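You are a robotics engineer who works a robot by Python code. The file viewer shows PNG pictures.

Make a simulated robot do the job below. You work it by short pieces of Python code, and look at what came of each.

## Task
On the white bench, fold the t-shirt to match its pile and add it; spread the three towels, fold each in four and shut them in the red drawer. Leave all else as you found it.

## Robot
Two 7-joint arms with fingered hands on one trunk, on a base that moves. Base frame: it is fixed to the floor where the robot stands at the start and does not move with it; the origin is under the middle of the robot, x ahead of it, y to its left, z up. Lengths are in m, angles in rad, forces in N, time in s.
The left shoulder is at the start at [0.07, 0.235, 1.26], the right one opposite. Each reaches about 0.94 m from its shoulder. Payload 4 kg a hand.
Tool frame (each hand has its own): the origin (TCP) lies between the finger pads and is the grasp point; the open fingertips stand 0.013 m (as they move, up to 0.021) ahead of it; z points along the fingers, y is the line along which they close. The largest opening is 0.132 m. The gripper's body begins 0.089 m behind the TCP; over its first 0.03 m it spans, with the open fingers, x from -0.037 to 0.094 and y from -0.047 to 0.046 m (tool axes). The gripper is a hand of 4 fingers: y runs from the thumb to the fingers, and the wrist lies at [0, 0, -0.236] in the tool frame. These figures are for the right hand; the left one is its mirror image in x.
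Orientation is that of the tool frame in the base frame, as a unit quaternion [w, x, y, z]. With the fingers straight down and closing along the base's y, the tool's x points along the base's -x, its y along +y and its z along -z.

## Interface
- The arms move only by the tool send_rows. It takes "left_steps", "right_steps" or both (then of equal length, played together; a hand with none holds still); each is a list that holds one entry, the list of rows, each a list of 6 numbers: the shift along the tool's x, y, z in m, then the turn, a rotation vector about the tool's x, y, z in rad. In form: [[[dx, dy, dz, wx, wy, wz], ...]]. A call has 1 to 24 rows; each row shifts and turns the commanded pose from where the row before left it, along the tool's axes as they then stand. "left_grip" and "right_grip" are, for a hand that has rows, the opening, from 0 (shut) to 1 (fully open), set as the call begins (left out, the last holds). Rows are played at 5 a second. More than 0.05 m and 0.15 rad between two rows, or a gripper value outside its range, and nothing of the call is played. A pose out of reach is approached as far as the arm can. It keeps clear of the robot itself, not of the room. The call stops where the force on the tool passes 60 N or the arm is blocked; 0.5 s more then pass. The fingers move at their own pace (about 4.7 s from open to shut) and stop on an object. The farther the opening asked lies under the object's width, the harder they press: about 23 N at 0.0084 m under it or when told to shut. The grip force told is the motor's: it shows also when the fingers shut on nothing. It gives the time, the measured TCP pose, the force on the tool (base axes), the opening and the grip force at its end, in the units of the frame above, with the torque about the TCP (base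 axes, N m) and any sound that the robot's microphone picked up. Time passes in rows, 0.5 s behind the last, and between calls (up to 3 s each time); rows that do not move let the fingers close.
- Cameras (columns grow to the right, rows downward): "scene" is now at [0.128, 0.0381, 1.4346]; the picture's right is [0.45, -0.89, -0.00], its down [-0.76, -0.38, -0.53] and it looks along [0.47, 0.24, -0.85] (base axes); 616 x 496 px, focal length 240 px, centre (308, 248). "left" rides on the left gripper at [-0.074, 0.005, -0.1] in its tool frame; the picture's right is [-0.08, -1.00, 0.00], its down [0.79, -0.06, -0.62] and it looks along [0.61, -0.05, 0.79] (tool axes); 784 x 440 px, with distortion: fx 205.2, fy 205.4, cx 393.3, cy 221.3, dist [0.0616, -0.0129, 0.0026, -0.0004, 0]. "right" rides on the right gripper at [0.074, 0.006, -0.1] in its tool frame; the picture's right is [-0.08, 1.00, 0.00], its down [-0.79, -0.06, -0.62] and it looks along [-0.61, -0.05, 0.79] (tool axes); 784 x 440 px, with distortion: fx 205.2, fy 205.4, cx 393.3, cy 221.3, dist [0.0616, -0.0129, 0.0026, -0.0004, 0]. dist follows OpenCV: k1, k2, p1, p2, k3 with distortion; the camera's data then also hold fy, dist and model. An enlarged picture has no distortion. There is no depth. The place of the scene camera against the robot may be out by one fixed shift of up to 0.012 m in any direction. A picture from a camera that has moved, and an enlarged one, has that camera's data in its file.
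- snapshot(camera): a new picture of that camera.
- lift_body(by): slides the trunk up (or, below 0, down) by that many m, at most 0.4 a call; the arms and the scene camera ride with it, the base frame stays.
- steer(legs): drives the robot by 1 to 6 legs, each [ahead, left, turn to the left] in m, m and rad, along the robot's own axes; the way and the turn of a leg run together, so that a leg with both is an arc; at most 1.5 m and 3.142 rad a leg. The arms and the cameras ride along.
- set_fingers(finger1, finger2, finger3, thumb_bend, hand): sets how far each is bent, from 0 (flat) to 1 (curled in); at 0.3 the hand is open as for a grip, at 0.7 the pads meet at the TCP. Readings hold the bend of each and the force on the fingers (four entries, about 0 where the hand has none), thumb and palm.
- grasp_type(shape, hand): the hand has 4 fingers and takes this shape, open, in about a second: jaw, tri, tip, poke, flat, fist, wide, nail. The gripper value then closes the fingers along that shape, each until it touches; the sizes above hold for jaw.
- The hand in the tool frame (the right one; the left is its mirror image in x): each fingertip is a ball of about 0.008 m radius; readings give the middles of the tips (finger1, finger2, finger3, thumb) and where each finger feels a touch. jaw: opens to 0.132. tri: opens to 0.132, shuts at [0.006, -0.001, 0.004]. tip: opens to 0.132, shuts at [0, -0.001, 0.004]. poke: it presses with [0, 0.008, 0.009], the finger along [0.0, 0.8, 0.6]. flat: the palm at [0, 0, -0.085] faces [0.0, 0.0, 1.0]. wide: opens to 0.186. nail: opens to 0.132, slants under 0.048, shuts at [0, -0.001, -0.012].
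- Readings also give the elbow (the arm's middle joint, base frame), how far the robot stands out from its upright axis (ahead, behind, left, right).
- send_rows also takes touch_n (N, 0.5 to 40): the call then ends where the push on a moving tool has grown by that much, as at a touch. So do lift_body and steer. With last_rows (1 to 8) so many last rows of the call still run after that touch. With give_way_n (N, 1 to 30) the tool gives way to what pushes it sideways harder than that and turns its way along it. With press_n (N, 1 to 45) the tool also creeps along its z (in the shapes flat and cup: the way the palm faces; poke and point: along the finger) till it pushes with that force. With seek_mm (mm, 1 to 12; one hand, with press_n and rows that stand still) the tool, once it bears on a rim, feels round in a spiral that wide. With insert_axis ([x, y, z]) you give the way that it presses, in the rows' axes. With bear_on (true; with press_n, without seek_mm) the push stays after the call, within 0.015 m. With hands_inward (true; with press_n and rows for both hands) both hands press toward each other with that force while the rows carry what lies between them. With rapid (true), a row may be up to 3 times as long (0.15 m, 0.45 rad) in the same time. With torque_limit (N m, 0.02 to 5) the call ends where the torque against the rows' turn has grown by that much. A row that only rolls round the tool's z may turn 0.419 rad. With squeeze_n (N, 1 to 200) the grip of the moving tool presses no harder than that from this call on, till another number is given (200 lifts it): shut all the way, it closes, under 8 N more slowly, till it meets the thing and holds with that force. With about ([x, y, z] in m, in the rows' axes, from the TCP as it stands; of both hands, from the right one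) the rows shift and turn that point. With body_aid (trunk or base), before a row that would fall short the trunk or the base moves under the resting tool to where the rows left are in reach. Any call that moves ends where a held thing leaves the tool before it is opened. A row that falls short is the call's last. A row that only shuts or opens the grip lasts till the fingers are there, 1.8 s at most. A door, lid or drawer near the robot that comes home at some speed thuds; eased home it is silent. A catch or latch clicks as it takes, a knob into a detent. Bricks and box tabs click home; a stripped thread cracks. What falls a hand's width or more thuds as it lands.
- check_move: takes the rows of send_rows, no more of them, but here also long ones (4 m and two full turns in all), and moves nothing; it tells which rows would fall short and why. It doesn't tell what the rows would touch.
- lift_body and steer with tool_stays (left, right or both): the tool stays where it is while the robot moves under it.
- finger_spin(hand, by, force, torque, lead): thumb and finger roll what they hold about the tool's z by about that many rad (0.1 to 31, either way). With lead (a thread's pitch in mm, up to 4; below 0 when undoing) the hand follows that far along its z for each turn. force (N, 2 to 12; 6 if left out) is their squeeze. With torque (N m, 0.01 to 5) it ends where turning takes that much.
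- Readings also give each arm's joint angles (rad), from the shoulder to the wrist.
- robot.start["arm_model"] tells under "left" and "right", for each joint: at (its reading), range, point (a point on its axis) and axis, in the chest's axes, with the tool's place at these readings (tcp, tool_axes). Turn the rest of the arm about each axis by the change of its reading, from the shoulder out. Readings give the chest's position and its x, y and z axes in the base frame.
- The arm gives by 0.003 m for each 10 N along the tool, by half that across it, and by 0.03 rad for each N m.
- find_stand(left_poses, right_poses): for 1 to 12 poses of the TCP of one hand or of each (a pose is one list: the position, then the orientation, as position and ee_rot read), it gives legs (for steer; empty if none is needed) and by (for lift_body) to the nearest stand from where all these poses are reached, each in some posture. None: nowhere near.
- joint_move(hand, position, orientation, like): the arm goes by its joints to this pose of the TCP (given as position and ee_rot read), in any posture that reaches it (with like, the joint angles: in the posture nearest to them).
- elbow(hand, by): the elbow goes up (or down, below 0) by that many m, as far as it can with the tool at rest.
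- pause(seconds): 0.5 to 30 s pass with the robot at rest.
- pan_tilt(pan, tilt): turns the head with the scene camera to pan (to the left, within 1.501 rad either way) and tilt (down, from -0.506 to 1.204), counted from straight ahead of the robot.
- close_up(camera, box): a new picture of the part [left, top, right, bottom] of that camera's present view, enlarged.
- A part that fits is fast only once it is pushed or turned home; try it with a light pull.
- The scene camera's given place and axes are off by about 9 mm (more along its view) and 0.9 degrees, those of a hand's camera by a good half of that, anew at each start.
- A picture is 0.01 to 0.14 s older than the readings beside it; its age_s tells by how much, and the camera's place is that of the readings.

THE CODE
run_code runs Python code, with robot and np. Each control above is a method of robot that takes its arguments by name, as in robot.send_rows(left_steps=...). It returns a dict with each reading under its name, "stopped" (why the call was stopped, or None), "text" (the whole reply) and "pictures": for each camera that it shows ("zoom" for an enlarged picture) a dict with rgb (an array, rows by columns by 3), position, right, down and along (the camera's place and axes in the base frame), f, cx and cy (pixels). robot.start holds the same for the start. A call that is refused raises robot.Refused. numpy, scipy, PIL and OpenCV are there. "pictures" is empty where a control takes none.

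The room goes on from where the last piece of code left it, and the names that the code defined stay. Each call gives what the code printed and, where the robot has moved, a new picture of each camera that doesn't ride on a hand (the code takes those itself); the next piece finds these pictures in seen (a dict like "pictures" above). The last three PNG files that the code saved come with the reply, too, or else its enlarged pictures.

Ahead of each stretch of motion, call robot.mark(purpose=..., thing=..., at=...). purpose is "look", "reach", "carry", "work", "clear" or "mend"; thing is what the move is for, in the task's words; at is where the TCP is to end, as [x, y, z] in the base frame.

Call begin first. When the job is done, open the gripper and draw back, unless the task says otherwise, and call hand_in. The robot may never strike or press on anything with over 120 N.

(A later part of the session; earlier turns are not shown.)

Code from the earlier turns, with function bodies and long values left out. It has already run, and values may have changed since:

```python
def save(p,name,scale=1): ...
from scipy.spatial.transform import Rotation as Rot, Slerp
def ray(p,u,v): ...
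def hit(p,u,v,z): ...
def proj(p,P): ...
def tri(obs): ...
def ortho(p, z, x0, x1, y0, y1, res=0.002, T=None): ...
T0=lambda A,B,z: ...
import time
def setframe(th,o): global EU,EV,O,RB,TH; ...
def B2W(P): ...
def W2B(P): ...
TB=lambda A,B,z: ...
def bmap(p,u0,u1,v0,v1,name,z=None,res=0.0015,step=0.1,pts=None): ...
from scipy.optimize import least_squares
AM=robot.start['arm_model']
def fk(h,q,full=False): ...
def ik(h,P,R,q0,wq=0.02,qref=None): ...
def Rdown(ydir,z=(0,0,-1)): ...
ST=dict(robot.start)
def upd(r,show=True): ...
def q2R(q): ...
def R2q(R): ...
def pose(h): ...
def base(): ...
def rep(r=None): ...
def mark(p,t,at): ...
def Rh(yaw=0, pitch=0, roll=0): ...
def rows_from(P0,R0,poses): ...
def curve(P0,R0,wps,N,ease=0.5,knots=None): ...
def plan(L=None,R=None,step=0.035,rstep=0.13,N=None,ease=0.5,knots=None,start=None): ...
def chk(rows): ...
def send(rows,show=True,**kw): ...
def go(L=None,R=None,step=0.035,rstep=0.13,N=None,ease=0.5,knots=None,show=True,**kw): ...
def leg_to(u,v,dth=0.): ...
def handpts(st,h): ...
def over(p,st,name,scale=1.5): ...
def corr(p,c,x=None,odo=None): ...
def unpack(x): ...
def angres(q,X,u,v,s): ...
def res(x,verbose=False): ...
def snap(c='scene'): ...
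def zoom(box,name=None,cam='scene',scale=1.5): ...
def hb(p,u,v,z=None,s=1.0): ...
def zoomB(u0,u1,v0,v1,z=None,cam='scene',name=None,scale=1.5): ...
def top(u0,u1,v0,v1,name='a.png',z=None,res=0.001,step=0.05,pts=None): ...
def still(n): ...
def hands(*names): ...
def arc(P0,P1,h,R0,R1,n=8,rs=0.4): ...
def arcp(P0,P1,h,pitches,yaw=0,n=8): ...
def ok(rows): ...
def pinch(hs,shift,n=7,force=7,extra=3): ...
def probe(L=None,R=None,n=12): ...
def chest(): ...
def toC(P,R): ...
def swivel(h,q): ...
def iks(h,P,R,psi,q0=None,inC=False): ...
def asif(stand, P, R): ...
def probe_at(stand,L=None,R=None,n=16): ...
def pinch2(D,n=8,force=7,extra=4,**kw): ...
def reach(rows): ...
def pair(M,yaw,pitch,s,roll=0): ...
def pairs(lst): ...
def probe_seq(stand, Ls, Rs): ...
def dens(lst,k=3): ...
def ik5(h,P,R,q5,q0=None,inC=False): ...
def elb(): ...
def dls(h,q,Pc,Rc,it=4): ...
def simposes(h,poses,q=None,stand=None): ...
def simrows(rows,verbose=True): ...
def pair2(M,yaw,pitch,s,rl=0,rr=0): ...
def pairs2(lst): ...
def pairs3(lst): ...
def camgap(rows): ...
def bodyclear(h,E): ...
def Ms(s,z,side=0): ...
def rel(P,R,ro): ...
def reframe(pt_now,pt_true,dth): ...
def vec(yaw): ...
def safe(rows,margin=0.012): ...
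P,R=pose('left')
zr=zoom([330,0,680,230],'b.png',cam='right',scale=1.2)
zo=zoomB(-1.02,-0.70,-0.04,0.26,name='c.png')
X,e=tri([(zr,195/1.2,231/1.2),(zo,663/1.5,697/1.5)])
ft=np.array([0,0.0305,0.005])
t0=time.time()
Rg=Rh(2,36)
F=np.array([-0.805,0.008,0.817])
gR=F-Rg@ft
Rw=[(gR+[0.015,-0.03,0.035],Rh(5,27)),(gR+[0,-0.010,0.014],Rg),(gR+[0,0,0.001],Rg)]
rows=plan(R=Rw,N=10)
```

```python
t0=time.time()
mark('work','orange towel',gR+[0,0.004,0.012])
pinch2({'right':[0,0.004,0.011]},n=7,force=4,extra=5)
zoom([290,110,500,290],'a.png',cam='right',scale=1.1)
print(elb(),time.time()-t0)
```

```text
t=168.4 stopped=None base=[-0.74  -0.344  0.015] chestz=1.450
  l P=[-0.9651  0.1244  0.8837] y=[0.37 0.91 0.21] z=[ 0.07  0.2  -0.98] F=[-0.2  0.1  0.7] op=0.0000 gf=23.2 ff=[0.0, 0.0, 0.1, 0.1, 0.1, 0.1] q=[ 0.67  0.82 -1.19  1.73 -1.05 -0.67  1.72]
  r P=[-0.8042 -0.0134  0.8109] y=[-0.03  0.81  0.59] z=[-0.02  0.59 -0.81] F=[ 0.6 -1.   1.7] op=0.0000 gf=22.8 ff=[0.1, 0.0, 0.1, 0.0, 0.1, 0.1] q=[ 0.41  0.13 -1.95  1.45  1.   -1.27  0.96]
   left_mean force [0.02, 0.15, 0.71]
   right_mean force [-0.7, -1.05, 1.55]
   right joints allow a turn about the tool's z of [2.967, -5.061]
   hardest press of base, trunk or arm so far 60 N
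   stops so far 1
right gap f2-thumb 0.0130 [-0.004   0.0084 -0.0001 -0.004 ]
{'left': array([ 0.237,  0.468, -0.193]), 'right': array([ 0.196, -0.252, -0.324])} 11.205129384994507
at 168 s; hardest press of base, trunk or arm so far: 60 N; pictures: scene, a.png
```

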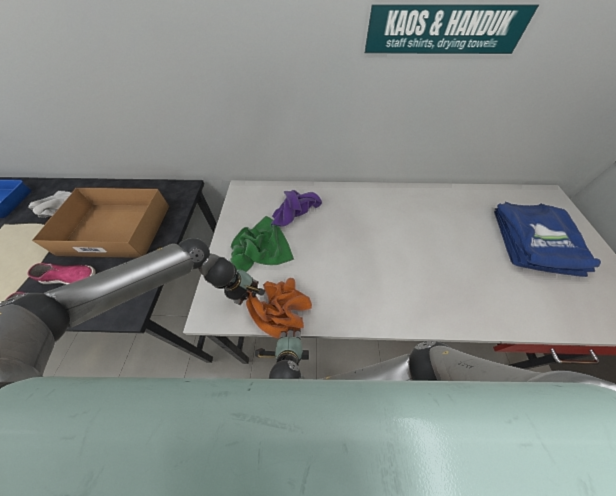

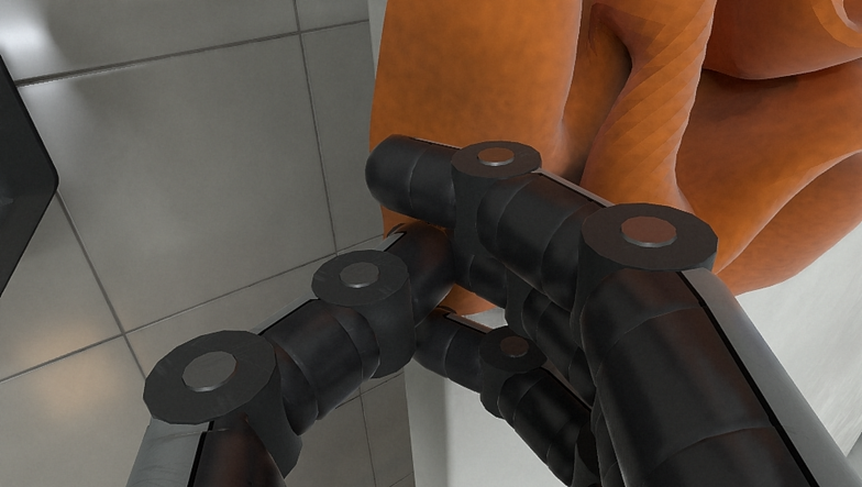

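```python
t0=time.time()
P,R=pose('right')
mark('mend','orange towel',P+[0,-0.015,0.025])
go(R=[(P+[0,-0.004,0.014],R),(P+[0,-0.012,0.028],Rh(2,22))],N=7,right_grip=0.36)
Rp=snap('right'); zr=zoom([280,40,620,280],'a.png',cam='right',scale=1.2)
zo=zoomB(-1.02,-0.70,-0.06,0.24,name='c.png')
print(time.time()-t0)
```

```text
t=170.3 stopped=None base=[-0.74  -0.344  0.015] chestz=1.450
  l P=[-0.9651  0.1246  0.8837] y=[0.37 0.91 0.21] z=[ 0.07  0.2  -0.98] F=[-0.2 -0.2  0.8] op=0.0000 gf=22.8 ff=[0.0, 0.0, 0.0, 0.1, 0.0, 0.0] q=[ 0.67  0.82 -1.19  1.73 -1.05 -0.67  1.72]
  r P=[-0.8043 -0.0253  0.8388] y=[-0.04  0.93  0.37] z=[-0.02  0.37 -0.93] F=[ 0.8 -0.6  0.8] op=0.0463 gf=0.0 ff=[0.0, 0.0, 0.1, 0.1, 0.0, 0.0] q=[ 0.26  0.2  -1.58  1.65  0.75 -1.39  0.81]
   right joints allow a turn about the tool's z of [2.269, -6.283]
   hardest press of base, trunk or arm so far 60 N
   stops so far 1
8.900833129882812
at 170 s; hardest press of base, trunk or arm so far: 60 N; pictures: scene, a.png, c.png
```

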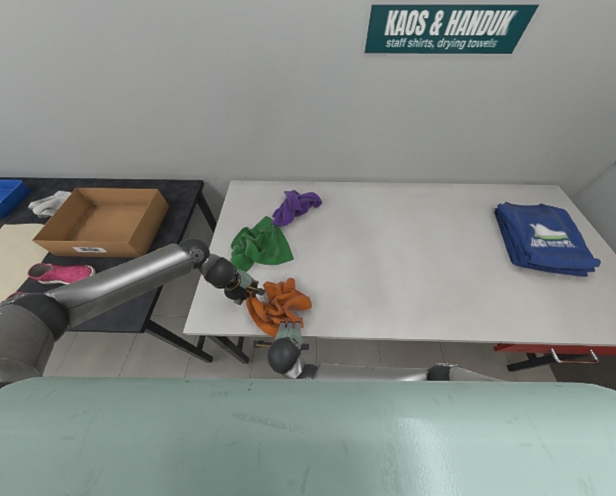

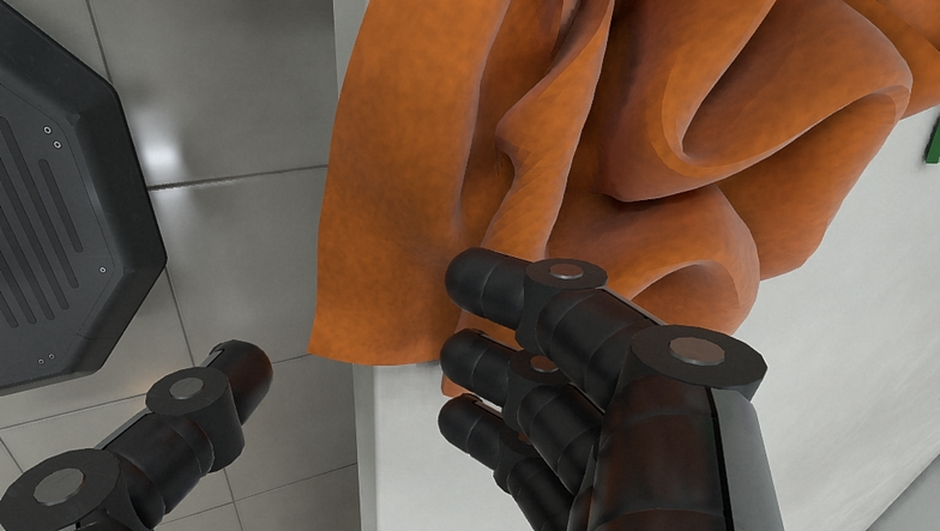

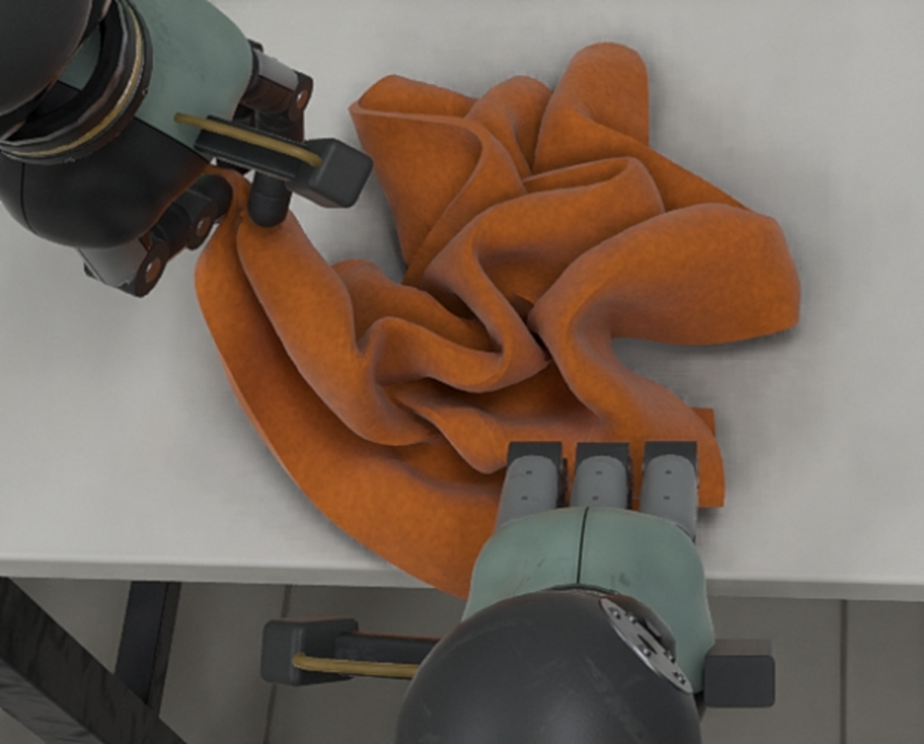

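```python
t0=time.time()
for n,(u,v,z) in dict(O1=(308,352,0.803),edge=(322,200,0.803),side=(438,362,0.803),tab=(374,368,0.80),fold=(447,392,0.825),fold2=(485,235,0.825)).items():
    print(n,hb(zr,u,v,z,1.2))
Rg=Rh(0,44); ft=np.array([0,0.0355,0.005])
F=np.array([-0.806,0.025,0.8175]); g1=F-Rg@ft
rows=plan(R=[(g1+[0,-0.012,0.012],Rh(0,40)),(g1+[0,0,0.002],Rg)],N=7)
if safe(rows):
    send(rows,right_grip=0.42,show=False)
    r=send({'right':rows_from(*pose('right'),[(pose('right')[0]+[0,0,-0.002*i],pose('right')[1]) for i in range(1,6)])},touch_n=3)
    save(snap('right'),'a.png')
print(time.time()-t0)
```

```text
O1 [-0.7933 -0.0286  0.803 ]
edge [-0.8414 -0.0197  0.803 ]
side [-0.7749  0.0235  0.803 ]
tab [-0.7777 -0.0028  0.8   ]
fold [-0.7779  0.0141  0.825 ]
fold2 [-0.8315  0.0212  0.825 ]
  sim right min q2 0.03 (row 7), min|elbow y| 0.219, min q6 -1.37, max q4 1.63, q5 0.79..1.13, err 0.0000, low elbow 1.12 end [ 0.41  0.03 -2.09  1.25  1.13 -1.22  1.03]
  clear {'right': 0.03} 
7 rows: every row is in reach
right fingertips at the last pose, as now bent (base frame): [[0.185, 1.222, 0.817], [0.193, 1.2, 0.816], [0.2, 1.178, 0.817], [0.148, 1.186, 0.773]]
t=173.5 stopped=None base=[-0.74  -0.344  0.015] chestz=1.450
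  l P=[-0.9652  0.1245  0.8837] y=[0.37 0.91 0.21] z=[ 0.07  0.2  -0.98] F=[ 0.  -0.3  0.9] op=0.0000 gf=22.7 ff=[0.1, 0.0, 0.0, 0.1, 0.0, 0.0] q=[ 0.67  0.82 -1.19  1.73 -1.05 -0.67  1.72]
  r P=[-0.8058 -0.0048  0.7894] y=[0.01 0.72 0.69] z=[-0.    0.69 -0.72] F=[ 0.9 -1.   3.5] op=0.0549 gf=0.1 ff=[0.1, 0.1, 0.0, 0.0, 0.1, 0.0] q=[ 0.4   0.03 -2.08  1.23  1.1  -1.2   1.06]
   right joints allow a turn about the tool's z of [2.793, -4.712]
   hardest press of base, trunk or arm so far 60 N
   stops so far 1
13.073506116867065
at 174 s; hardest press of base, trunk or arm so far: 60 N; pictures: scene, a.png
```

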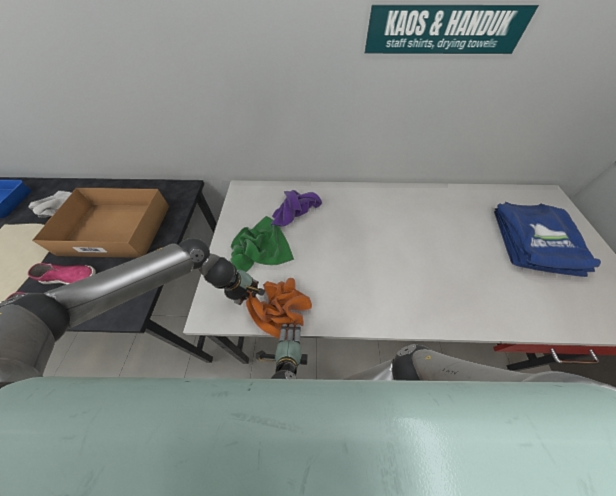

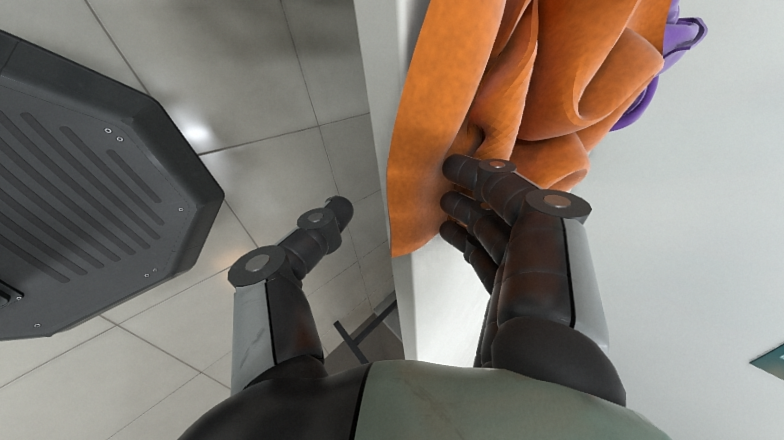

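```python
t0=time.time()
P,R=pose('right')
go(R=[(P+[0,-0.024,-0.0005],R)],N=5,show=False)
save(snap('right'),'a.png')
P,R=pose('right')
rows=plan(R=[(P+[0,0.0165,0.0205],R)],N=7,ease=0); rows['right']+=still(5)
send(rows,right_grip=0)
t=np.array(ST['right_fingertips']); print('gap %.4f'%np.linalg.norm(t[1]-t[3]),t[:,1])
zoom([290,110,500,290],'b.png',cam='right',scale=1.1)
print(time.time()-t0)
```

```text
t=177.9 stopped=None base=[-0.74  -0.344  0.015] chestz=1.450
  l P=[-0.9647  0.1249  0.8837] y=[0.37 0.91 0.21] z=[ 0.07  0.2  -0.98] F=[ 0.  -0.2  1. ] op=0.0000 gf=23.0 ff=[0.2, 0.1, 0.0, 0.0, 0.0, 0.1] q=[ 0.67  0.82 -1.19  1.73 -1.05 -0.67  1.72]
  r P=[-0.8058 -0.0123  0.8103] y=[0.01 0.72 0.69] z=[-0.    0.69 -0.72] F=[ 1.3 -0.5  6.9] op=0.0000 gf=22.6 ff=[0.0, 0.0, 0.1, 0.1, 0.0, 0.1] q=[ 0.45  0.01 -2.17  1.3   1.24 -1.29  0.99]
   left_mean force [-0.27, 0.02, 0.9]
   right_mean force [-0.51, -1.46, 3.68]
   right joints allow a turn about the tool's z of [2.793, -5.236]
   hardest press of base, trunk or arm so far 60 N
   stops so far 1
gap 0.0189 [ 0.0021  0.0093  0.0038 -0.0095]
20.010146617889404
at 178 s; hardest press of base, trunk or arm so far: 60 N; pictures: scene, a.png, b.png
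```

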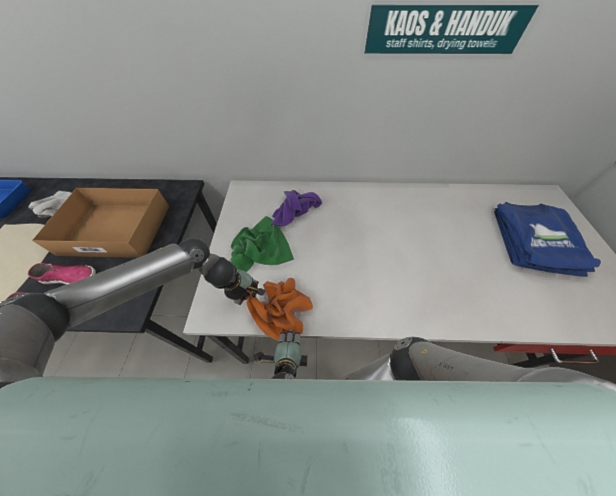

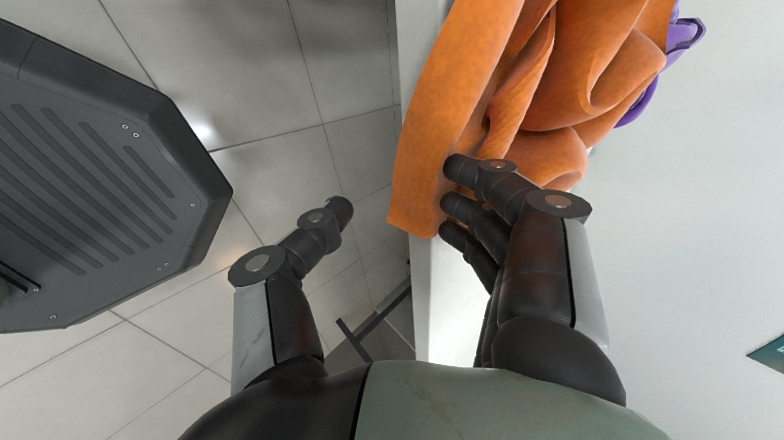

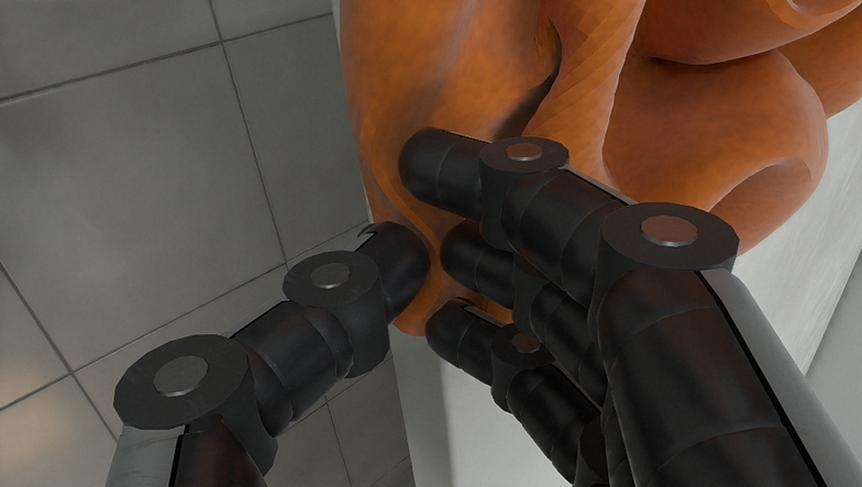

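```python
t0=time.time()
lift=[([-0.875,0.07,0.915],-24,0.225,(18,0),(38,0)),([-0.83,0.11,1.05],-10,0.24,(34,0),(44,0)),([-0.75,0.18,1.21],-2,0.248,(52,2),(54,-2)),([-0.68,0.25,1.33],1,0.25,(64,3),(64,-3))]
w=pairs3(lift)
w['R'][0]=(w['R'][0][0],Rh(-8,42))
rows=plan(**w,N=23,ease=0.6)
if safe(rows):
    mark('work','orange towel',w['L'][-1][0])
    send(rows); print(elb()); hands(); zq=zoom([200,90,440,380],'a.png')
print(time.time()-t0)
```

```text
sim left min q2 0.54 (row 23), min|elbow y| 0.387, min q6 -1.02, max q4 2.38, q5 -1.47..-0.92, err 0.0739, low elbow 1.26 end [ 1.7   0.54 -1.52  2.16 -1.47 -0.94  3.  ]
  sim right min q2 -0.10 (row 6), min|elbow y| 0.185, min q6 -2.01, max q4 2.40, q5 1.28..1.47, err 0.0000, low elbow 1.13 end [ 1.24  0.82 -1.55  2.35  1.47 -1.72  0.08]
  clear {'left': 0.039, 'right': 0.02} camgap 0.072
23 rows: left hand would fall short: row 13, 14, 15, 16, 17, 18, 19, 21, 23 (row 13: joint 5, 7 at its end (1 is at the shoulder); short by 0.018 m and 0.035 rad; another posture of the arm reaches the last pose; with body_aid the robot looks for a place from which the rows are in reach)
left fingertips at the last pose, as now bent (base frame): [[0.419, 1.25, 1.329], [0.42, 1.275, 1.34], [0.397, 1.29, 1.323], [0.408, 1.27, 1.325]]
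right fingertips at the last pose, as now bent (base frame): [[0.482, 1.058, 1.324], [0.5, 1.04, 1.337], [0.493, 1.013, 1.324], [0.489, 1.036, 1.323]]
2.356358051300049
at 178 s; hardest press of base, trunk or arm so far: 60 N; pictures: scene
```

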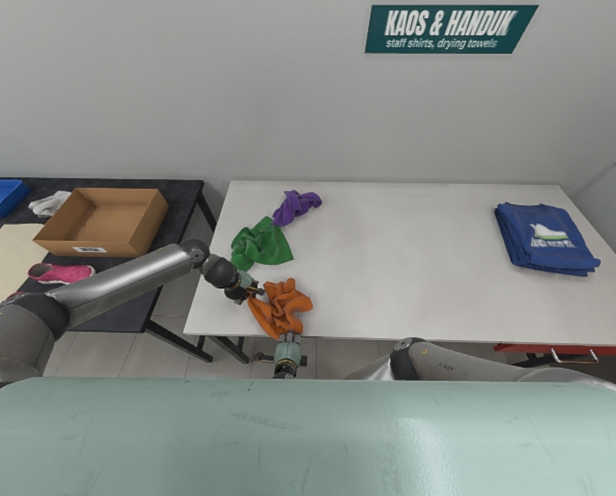

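```python
def postcost(h,Q,E,ER):
    rng=np.array(AM[h]['range']); mg=np.array([0.1,0.1,0.1,0.1,0.2,0.1,0.35])
    over=np.maximum(0,Q-(rng[:,1]-mg))+np.maximum(0,(rng[:,0]+mg)-Q)
    c=np.sum(over**2)*20+np.sum(ER)*200
    c+=np.sum(np.maximum(0,0.45-Q[:,3])**2)*20
    c+=sum(max(0,0.03-bodyclear(h,e))**2 for e in E)*4000
    c+=np.sum(np.diff(Q,axis=0)**2)*0.5
    return c
def tune(h,pts,angs,N,ease=0.5,knots=None,w=(1,1,1),iters=250,q=None,start=None,stand=None,fixlast=False,seed=0,wlast=1):
    # pts: positions; angs: nominal (yaw,pitch,roll) for each; returns tuned angles
    rs=np.random.RandomState(seed); A0=np.array(angs,float); P0,R0=start or pose(h)
    Wt=np.tile(np.array(w,float),(len(A0),1)); Wt[-1]*=wlast
    def ev(A):
        ps=curve(P0,R0,[(p,Rh(*a)) for p,a in zip(pts,A)],N,ease,knots)
        Q,E,ER=simposes(h,ps,q,stand); Qf=np.vstack([np.array(ST[h+'_joint angles'] if q is None else q),Q])
        return postcost(h,Q,E,ER)+0.5*np.sum((Qf[1]-Qf[0])**2)+np.sum((Wt*(A-A0)/30)**2)*0.3,Q
    A=A0.copy(); best,Q=ev(A); sg=8.
    for i in range(iters):
        B=A.copy(); k=rs.randint(3); n=len(A)-(1 if fixlast else 0); j=rs.randint(n)
        prof=np.exp(-((np.arange(len(A))-j)/rs.choice([0.5,1.5,4]))**2)
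        if fixlast: prof[-1]=0
        B[:,k]+=prof*rs.randn()*sg*(1-0.8*i/iters)
        c,Qn=ev(B)
        if c<best: A,best,Q=B,c,Qn
    print(h,'cost %.2f'%best,A.round(0).tolist(),'end q',Q[-1].round(2))
    return [(np.array(p,float),Rh(*a)) for p,a in zip(pts,A)]
t0=time.time()
lift=[([-0.865,0.09,0.915],-24,0.225),([-0.82,0.15,1.05],-10,0.24),([-0.75,0.22,1.21],-2,0.248),([-0.69,0.28,1.33],1,0.25)]
pp=[pair(M,y,0,s) for M,y,s in lift]; kn=[0,0.2,0.47,0.77,1]
wl=tune('left',[p[0][0] for p in pp],[(-22,24,0),(-15,42,0),(-8,58,0),(-4,68,0)],12,0.6,kn)
wr=tune('right',[p[1][0] for p in pp],[(-5,44,0),(-3,48,0),(0,58,0),(0,68,0)],12,0.6,kn)
rows=plan(L=wl,R=wr,N=23,ease=0.6,knots=kn); print(safe(rows),time.time()-t0)
```

```text
left cost 0.40 [[-21.0, 24.0, -1.0], [-19.0, 44.0, -1.0], [-13.0, 70.0, -2.0], [-4.0, 69.0, 1.0]] end q [ 0.82  0.53 -0.96  2.22  0.09 -1.53  0.93]
right cost 0.60 [[3.0, 46.0, 12.0], [1.0, 51.0, 14.0], [-6.0, 66.0, 17.0], [-9.0, 76.0, 3.0]] end q [ 1.45  0.89 -1.83  2.3   0.8  -1.49  0.99]
  sim left min q2 0.53 (row 23), min|elbow y| 0.387, min q6 -1.53, max q4 2.34, q5 -1.01..0.29, err 0.0000, low elbow 1.25 end [ 0.83  0.53 -0.96  2.22  0.1  -1.53  0.92]
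  sim right min q2 0.05 (row 1), min|elbow y| 0.227, min q6 -1.49, max q4 2.37, q5 0.69..1.28, err 0.0000, low elbow 1.13 end [ 1.45  0.89 -1.82  2.3   0.79 -1.49  0.99]
  clear {'left': 0.039, 'right': 0.034} camgap 0.087
23 rows: every row is in reach
left fingertips at the last pose, as now bent (base frame): [[0.442, 1.268, 1.329], [0.445, 1.292, 1.341], [0.425, 1.311, 1.323], [0.434, 1.289, 1.325]]
right fingertips at the last pose, as now bent (base frame): [[0.51, 1.077, 1.324], [0.523, 1.057, 1.34], [0.517, 1.032, 1.323], [0.515, 1.055, 1.323]]
True 6.976473093032837
at 178 s; hardest press of base, trunk or arm so far: 60 N; pictures: scene
```

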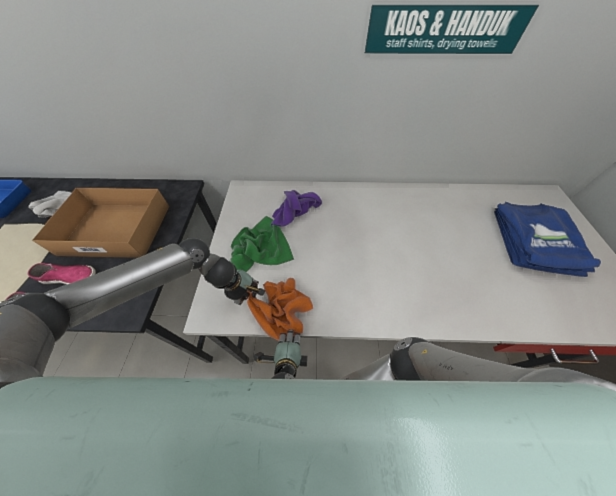

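```python
t0=time.time()
mark('work','orange towel',wl[-1][0])
send(rows); print(elb()); hands(); zq=zoom([200,90,440,380],'a.png')
def gaps():
    for h in('left','right'):
        t=np.array(ST[h+'_fingertips']); print(h,'gap %.4f'%np.linalg.norm(t[1]-t[3]),t[:,1])
gaps(); print(time.time()-t0)
```

```text
t=184.2 stopped=None base=[-0.74  -0.344  0.015] chestz=1.449
  l P=[-0.8151  0.2789  1.3301] y=[0.03 0.36 0.93] z=[ 0.05  0.93 -0.36] F=[0.2 0.2 0.7] op=0.0000 gf=23.6 ff=[0.0, 0.1, 0.0, 0.1, 0.0, 0.0] q=[ 0.8   0.52 -0.91  2.24  0.04 -1.54  0.94]
  r P=[-0.5676  0.2818  1.3292] y=[0.03 0.24 0.97] z=[ 0.1   0.97 -0.24] F=[ 1.1 -1.6  1.8] op=0.0000 gf=2.9 ff=[0.0, 0.1, 0.1, 0.0, 0.0, 0.1] q=[ 1.62  0.84 -2.05  2.31  0.97 -1.52  0.96]
   left joints allow a turn about the tool's z of [4.712, -2.793]
   right joints allow a turn about the tool's z of [2.269, -5.061]
   hardest press of base, trunk or arm so far 60 N
   stops so far 1
{'left': array([ 0.304,  0.386, -0.204]), 'right': array([ 0.319, -0.474, -0.   ])}
left gap 0.0190 [-0.0004  0.0151 -0.0081 -0.0033]
right gap 0.0150 [ 0.0041  0.0082  0.0037 -0.0065]
33.36425590515137
at 185 s; hardest press of base, trunk or arm so far: 60 N; pictures: scene, h.png, a.png
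```

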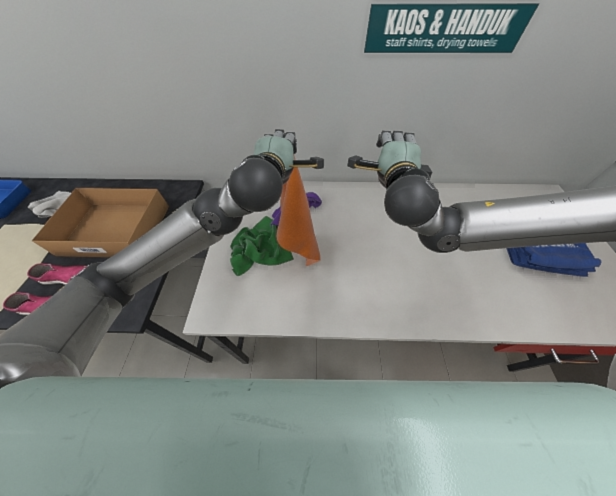

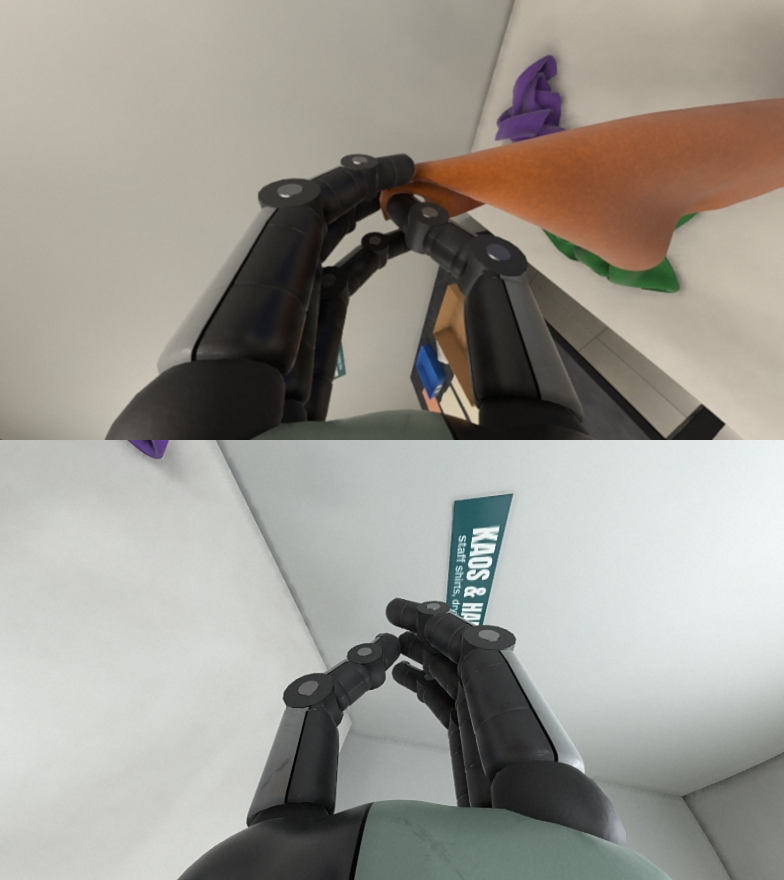

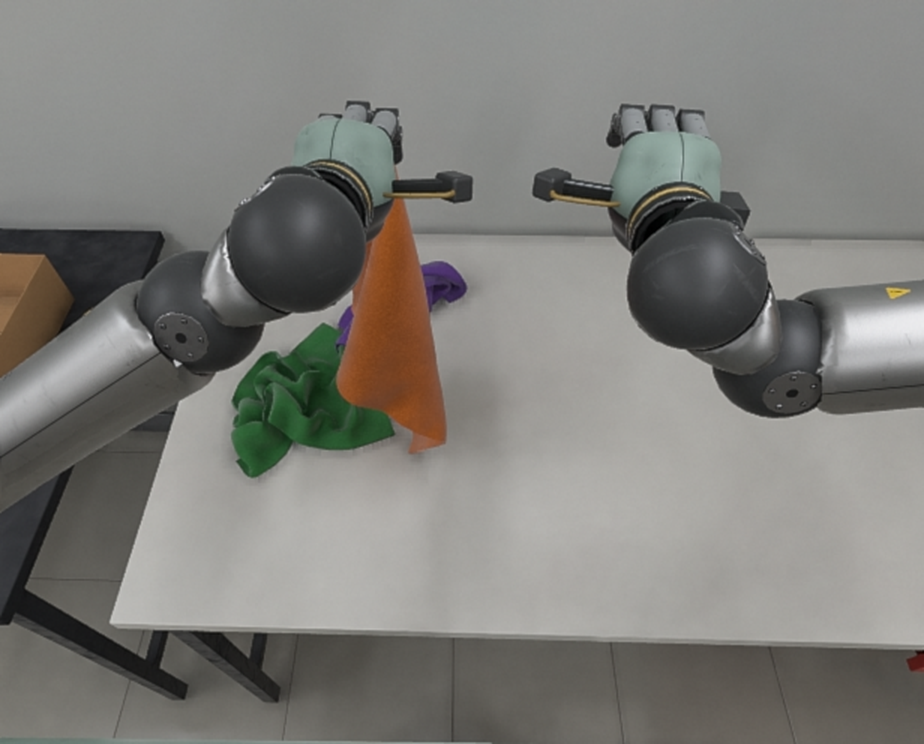

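```python
zq=zoom([265,195,335,275],'a.png',scale=1.4)
zl=zoom([400,80,784,320],'b.png',cam='left',scale=1.4)
```

```text
at 188 s; hardest press of base, trunk or arm so far: 60 N; pictures: a.png, b.png
```

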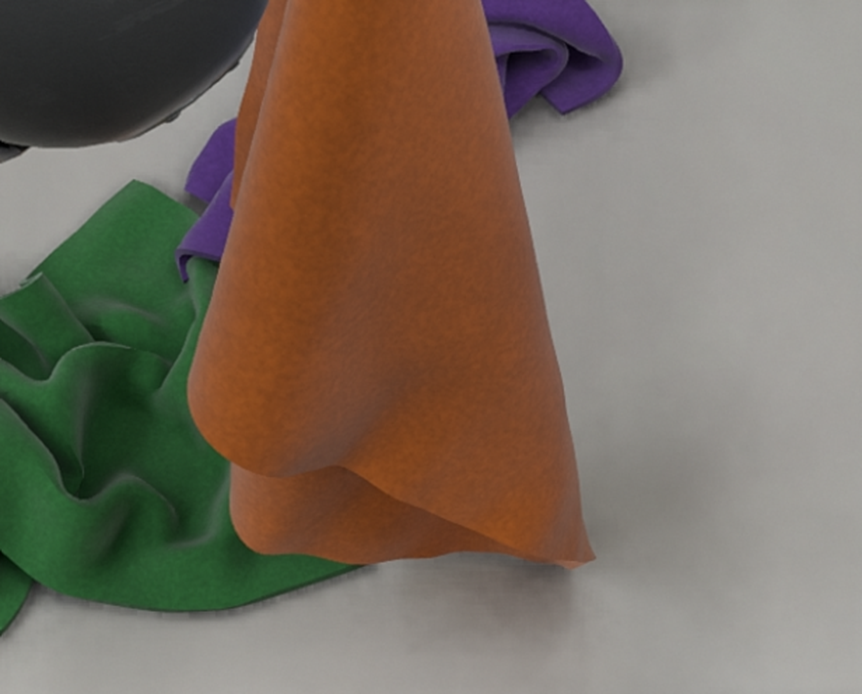

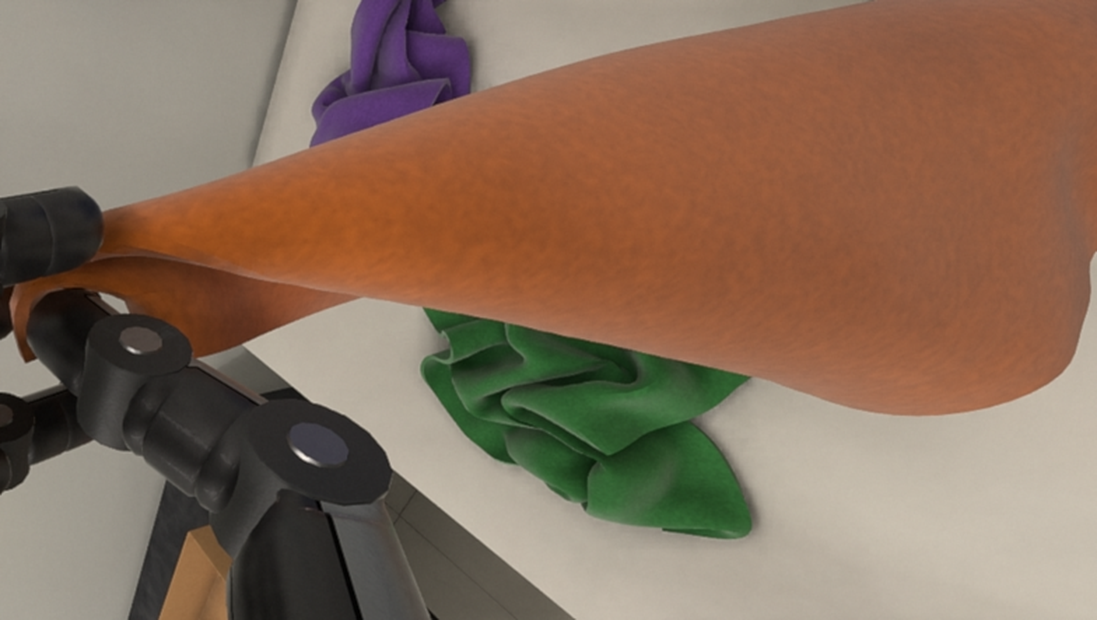

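```python
t0=time.time()
mark('mend','orange towel',[-0.42,0.22,1.34])
r=upd(robot.steer(legs=[leg_to(-0.22,-0.36,0)]))
PL,RL=pose('left');PR,RR=pose('right'); b=base()
def angs(R):
    # yaw, pitch, roll of Rh
    s=least_squares(lambda a:Rot.from_matrix(Rh(*a).T@R).as_rotvec(),[np.degrees(np.arctan2(-R[1,0],-R[0,0])),np.degrees(np.arctan2(R[2,1],np.hypot(R[0,1],R[1,1]))),0]); return s.x
print(angs(RL),angs(RR))
tl=np.array([b[0]-0.20,b[1]+0.62,1.34])
wl=tune('left',[(PL+tl)/2,tl],[(35,68,0),(72,68,0)],10,0.6,[0,0.5,1],w=(2,0.5,0.5))
print(time.time()-t0)
```

```text
t=191.9 stopped=None base=[-0.201 -0.362 -0.014] chestz=1.450
  l P=[-0.2598  0.2609  1.3304] y=[0.03 0.36 0.93] z=[ 0.07  0.93 -0.36] F=[-0.2  0.3  0.9] op=0.0000 gf=23.3 ff=[0.0, 0.0, 0.0, 0.0, 0.0, 0.0] q=[ 0.81  0.52 -0.92  2.24  0.04 -1.55  0.95]
  r P=[-0.0122  0.2568  1.3292] y=[0.04 0.24 0.97] z=[ 0.12  0.96 -0.24] F=[ 1.  -1.6  1.6] op=0.0000 gf=2.7 ff=[0.0, 0.0, 0.0, 0.1, 0.0, 0.1] q=[ 1.62  0.84 -2.05  2.31  0.97 -1.52  0.96]
   hardest press of base, trunk or arm so far 60 N
   stops so far 1
[-5.1821 68.8409  0.8273] [-9.4613 76.0747  2.1239]
left cost 0.29 [[34.0, 64.0, -19.0], [62.0, 60.0, -34.0]] end q [ 0.98  0.68 -1.01  2.21  0.12 -1.92  1.47]
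16.36580228805542
at 192 s; hardest press of base, trunk or arm so far: 60 N; pictures: scene
```

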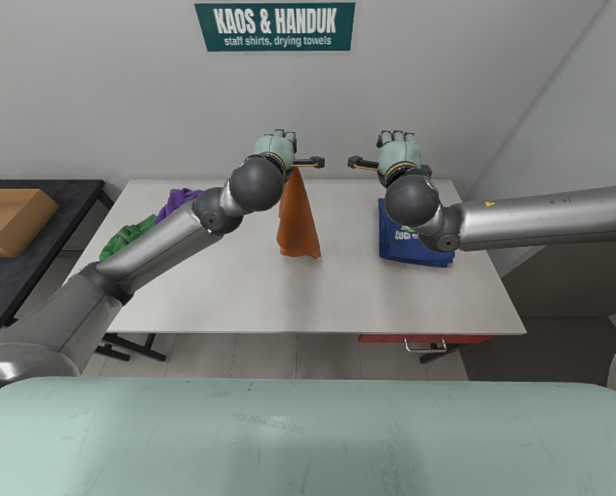

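```python
t0=time.time()
kn=[0,0.4,1]
wl=tune('left',[[-0.33,0.255,1.27],[-0.45,0.245,1.17]],[(-5,64,0),(-5,56,0)],10,0.6,kn,iters=120)
wr=tune('right',[[-0.06,0.22,1.15],[-0.17,0.19,0.93]],[(0,52,0),(0,8,0)],12,0.6,kn,iters=200,wlast=2)
rows=plan(L=wl,R=wr,N=18,ease=0.6,knots=kn)
if safe(rows):
    mark('mend','orange towel',wr[-1][0])
    send(rows,right_grip=0.5); print(elb())
    zq=top(-0.6,0.05,0.0,0.5,name='a.png',res=0.0007); hands()
print(time.time()-t0)
```

```text
left cost 0.07 [[-5.0, 66.0, 2.0], [3.0, 59.0, 6.0]] end q [ 0.34  0.87 -0.7   2.22  0.13 -1.3   0.97]
right cost 0.56 [[1.0, 58.0, -3.0], [2.0, 15.0, -7.0]] end q [ 0.37  0.01 -0.81  1.44  0.54 -1.59  0.21]
  sim left min q2 0.52 (row 1), min|elbow y| 0.387, min q6 -1.53, max q4 2.28, q5 0.04..0.13, err 0.0000, low elbow 1.23 end [ 0.34  0.87 -0.7   2.22  0.13 -1.3   0.97]
  sim right min q2 0.01 (row 18), min|elbow y| 0.216, min q6 -1.59, max q4 2.30, q5 0.56..1.05, err 0.0000, low elbow 1.13 end [ 0.37  0.01 -0.81  1.44  0.56 -1.59  0.2 ]
  clear {'left': 0.039, 'right': 0.027} camgap 0.088
18 rows: every row is in reach
left fingertips at the last pose, as now bent (base frame): [[0.528, 0.913, 1.167], [0.529, 0.939, 1.178], [0.502, 0.952, 1.164], [0.516, 0.933, 1.165]]
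right fingertips at the last pose, as now bent (base frame): [[0.548, 0.672, 0.925], [0.561, 0.652, 0.927], [0.562, 0.628, 0.93], [0.547, 0.647, 0.927]]
t=199.8 stopped=None base=[-0.201 -0.362 -0.014] chestz=1.450
  l P=[-0.4507  0.2451  1.1698] y=[-0.03  0.51  0.86] z=[-0.14  0.85 -0.51] F=[-0.1 -0.2  1.1] op=0.0000 gf=22.5 ff=[0.0, 0.0, 0.0, 0.0, 0.0, 0.1] q=[ 0.38  0.9  -0.77  2.23  0.17 -1.31  0.98]
  r P=[-0.1701  0.1905  0.9307] y=[-0.04  0.97  0.25] z=[ 0.11  0.26 -0.96] F=[ 0.  -0.5 -0.1] op=0.0658 gf=0.1 ff=[0.0, 0.1, 0.1, 0.0, 0.1, 0.0] q=[ 0.37  0.02 -0.81  1.46  0.53 -1.6   0.22]
   left joints allow a turn about the tool's z of [6.109, -3.316]
   right joints allow a turn about the tool's z of [1.571, -5.061]
   hardest press of base, trunk or arm so far 60 N
   stops so far 1
{'left': array([ 0.174,  0.493, -0.205]), 'right': array([ 0.213, -0.221, -0.316])}
41.236764907836914
at 200 s; hardest press of base, trunk or arm so far: 60 N; pictures: scene, a.png, h.png
```

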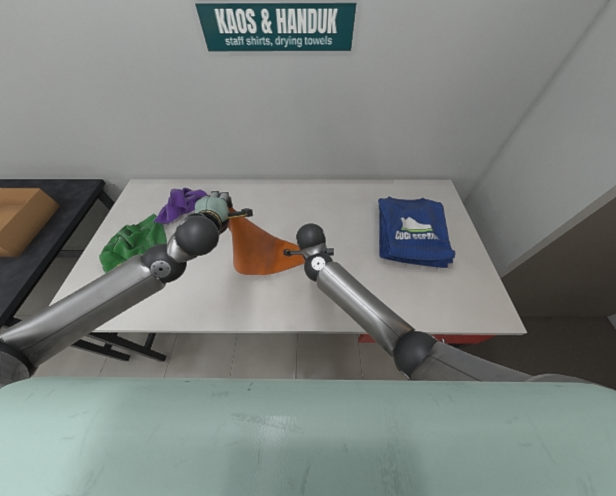

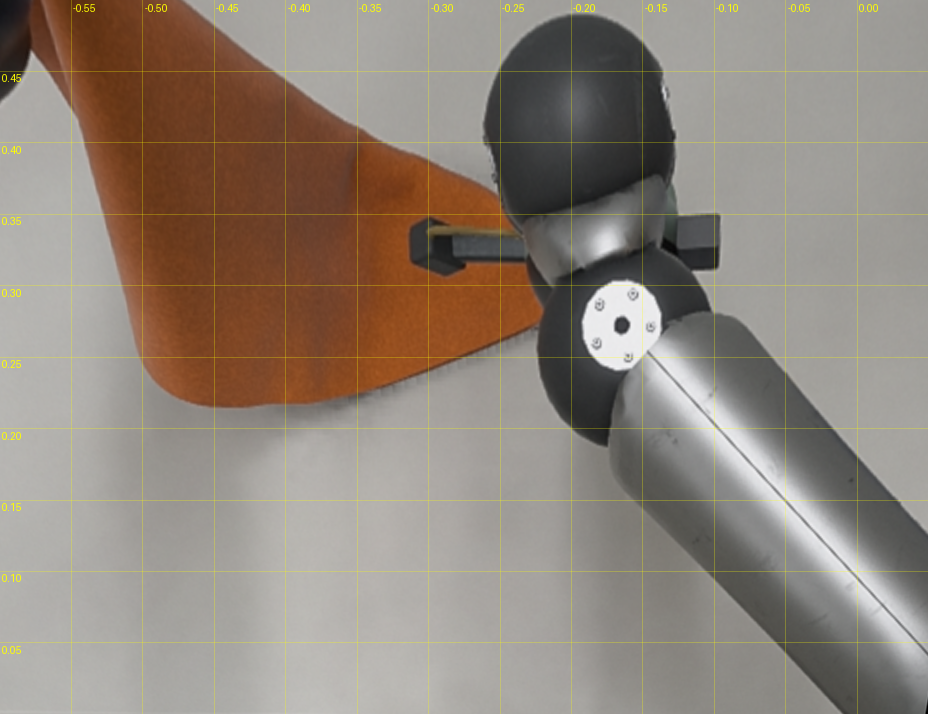

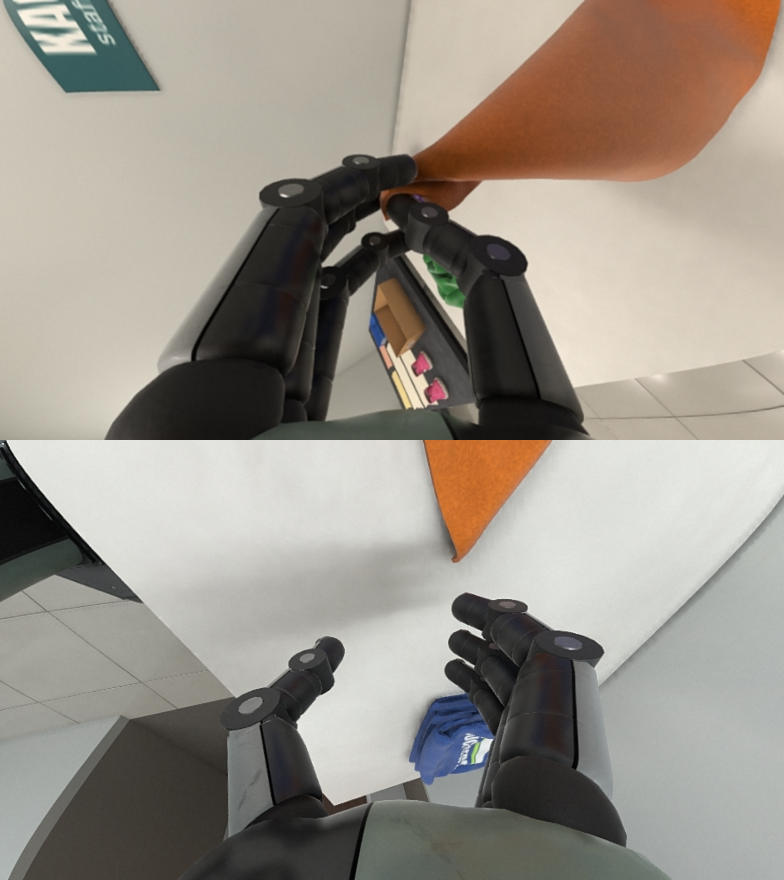

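```python
t0=time.time()
zr=zoom([380,0,600,150],'a.png',cam='right',scale=1.0)
Rp=snap('right')
T=hb(Rp,457,120,0.805); A=hb(Rp,424,2,0.805); B=hb(Rp,550,2,0.81); print(T,A,B)
ua=(A-T)[:2]/np.linalg.norm((A-T)[:2]); ub=(B-T)[:2]/np.linalg.norm((B-T)[:2]); m=(ua+ub)/np.linalg.norm(ua+ub); print(ua,ub,m)
g=np.r_[T[:2]+m*0.042,0.822]; yaw=np.degrees(np.arctan2(-m[1],-m[0])); print(g,yaw)
rows=plan(R=[(g+[0.005,-0.005,0.04],Rh(yaw,3)),(g,Rh(yaw,0))],N=9)
print(safe(rows))
```

```text
[-0.1696  0.2962  0.805 ] [-0.258   0.2504  0.805 ] [-0.2531  0.3589  0.81  ]
[-0.8875 -0.4608] [-0.7998  0.6003] [-0.9966  0.0824]
[-0.2115  0.2997  0.822 ] -4.728526167807657
  sim right min q2 -0.32 (row 5), min|elbow y| 0.119, min q6 -1.90, max q4 1.79, q5 0.02..0.51, err 0.3681, low elbow 1.11 end [ 0.03 -0.18 -0.57  1.79  0.02 -1.9   0.46]
  clear {'right': -0.009} 
9 rows: right hand would fall short: row 7, 8, 9 (row 7: the arm is stretched; short by 0.017 m and 0.035 rad; the last pose is in reach with the trunk moved by -0.1 m; with body_aid the robot looks for a place from which the rows are in reach)
right fingertips at the last pose, as now bent (base frame): [[0.678, 0.755, 0.817], [0.683, 0.733, 0.817], [0.687, 0.71, 0.817], [0.601, 0.713, 0.818]]
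False
at 203 s; hardest press of base, trunk or arm so far: 60 N; pictures: scene, a.png
```

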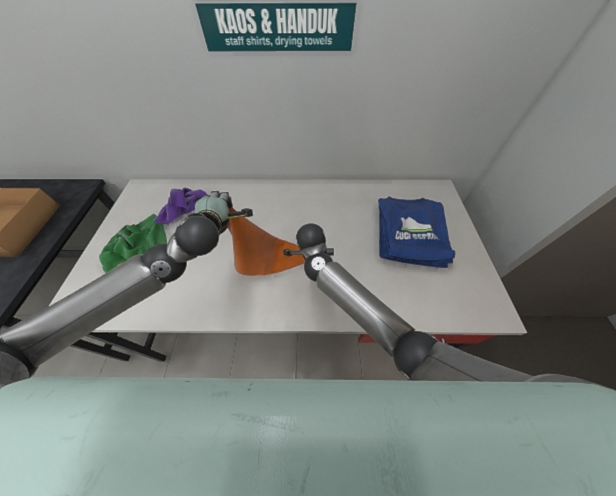

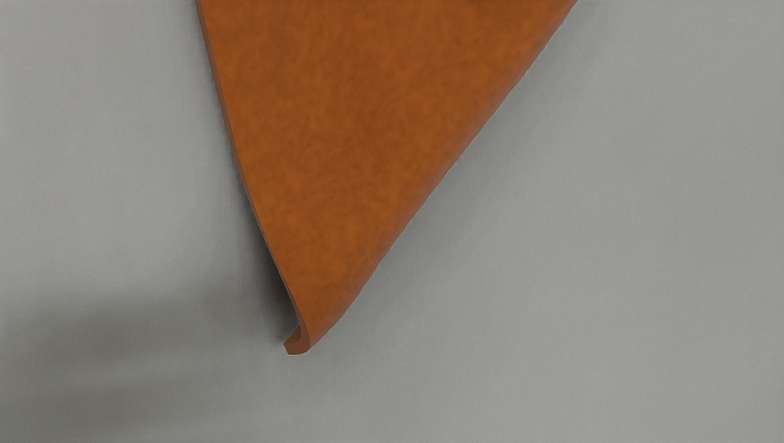

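```python
t0=time.time()
b=base()
r=upd(robot.steer(legs=[leg_to(b[0]-0.06,b[1]+0.105,b[2])],tool_stays='left'))
Rp=snap('right'); zr=zoom([300,60,560,260],'a.png',cam='right',scale=1.0)
print(proj(Rp,B2W(T)),time.time()-t0)
save(Rp,'b.png')
```

```text
t=206.6 stopped=None base=[-0.262 -0.258 -0.012] chestz=1.449
  l P=[-0.4495  0.2475  1.1706] y=[-0.03  0.51  0.86] z=[-0.14  0.85 -0.51] F=[-0.3  0.2  1.2] op=0.0000 gf=23.1 ff=[0.1, 0.0, 0.0, 0.0, 0.0, 0.0] q=[ 1.18  0.99 -1.77  2.48 -0.04 -1.64  1.75]
  r P=[-0.2296  0.2975  0.9307] y=[-0.04  0.97  0.25] z=[ 0.11  0.26 -0.96] F=[ 0.3 -0.5  0.2] op=0.0658 gf=0.1 ff=[0.1, 0.0, 0.0, 0.0, 0.0, 0.0] q=[ 0.37  0.02 -0.81  1.46  0.53 -1.6   0.22]
   hardest press of base, trunk or arm so far 60 N
   stops so far 1
[368.945  183.0461] 16.366317749023438
at 207 s; hardest press of base, trunk or arm so far: 60 N; pictures: scene, a.png, b.png
```

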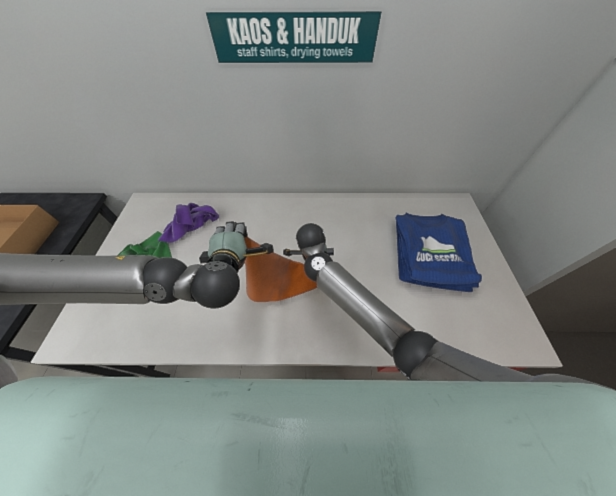

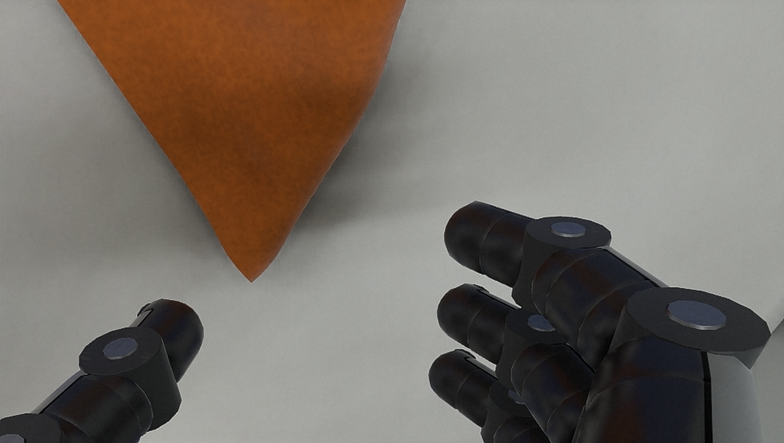

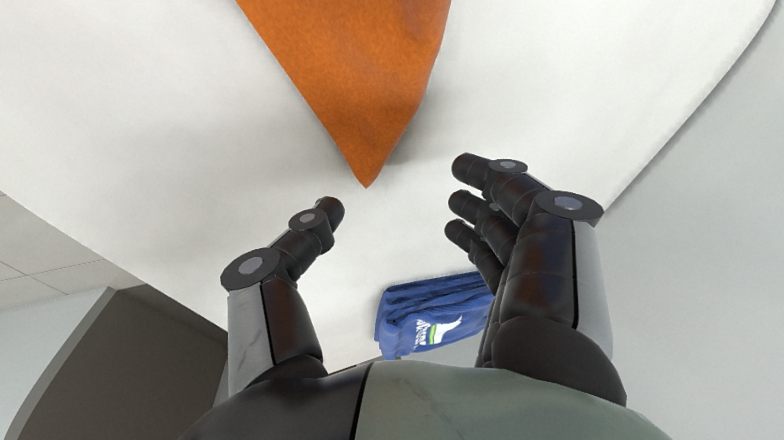

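```python
t0=time.time()
T=hb(Rp,367,187,0.812); print(T)
g=np.array([T[0]-0.04,T[1]+0.002,0.822])
rows=plan(R=[(g+[0,0,0.04],Rh(-4,4,-2)),(g,Rh(-4,0))],N=8)
if safe(rows):
    mark('reach','orange towel',g)
    send(rows,show=False); send({'right':still(4)},press_n=6,show=False)
    save(snap('right'),'a.png')
    mark('work','orange towel',g)
    pinch2({'right':[0,0,0]},n=8,extra=6)
    zoom([270,90,520,290],'b.png',cam='right',scale=1.0)
print(time.time()-t0)
```

```text
[-0.1693  0.2925  0.812 ]
  sim right min q2 -0.21 (row 8), min|elbow y| 0.155, min q6 -1.58, max q4 1.42, q5 0.35..0.52, err 0.0000, low elbow 1.13 end [ 0.38 -0.21 -0.33  0.98  0.35 -1.4   0.09]
  clear {'right': -0.013} 
8 rows: every row is in reach
right fingertips at the last pose, as now bent (base frame): [[0.672, 0.752, 0.817], [0.678, 0.729, 0.817], [0.683, 0.707, 0.817], [0.597, 0.709, 0.818]]
0.6056771278381348
at 207 s; hardest press of base, trunk or arm so far: 60 N; pictures: scene
```

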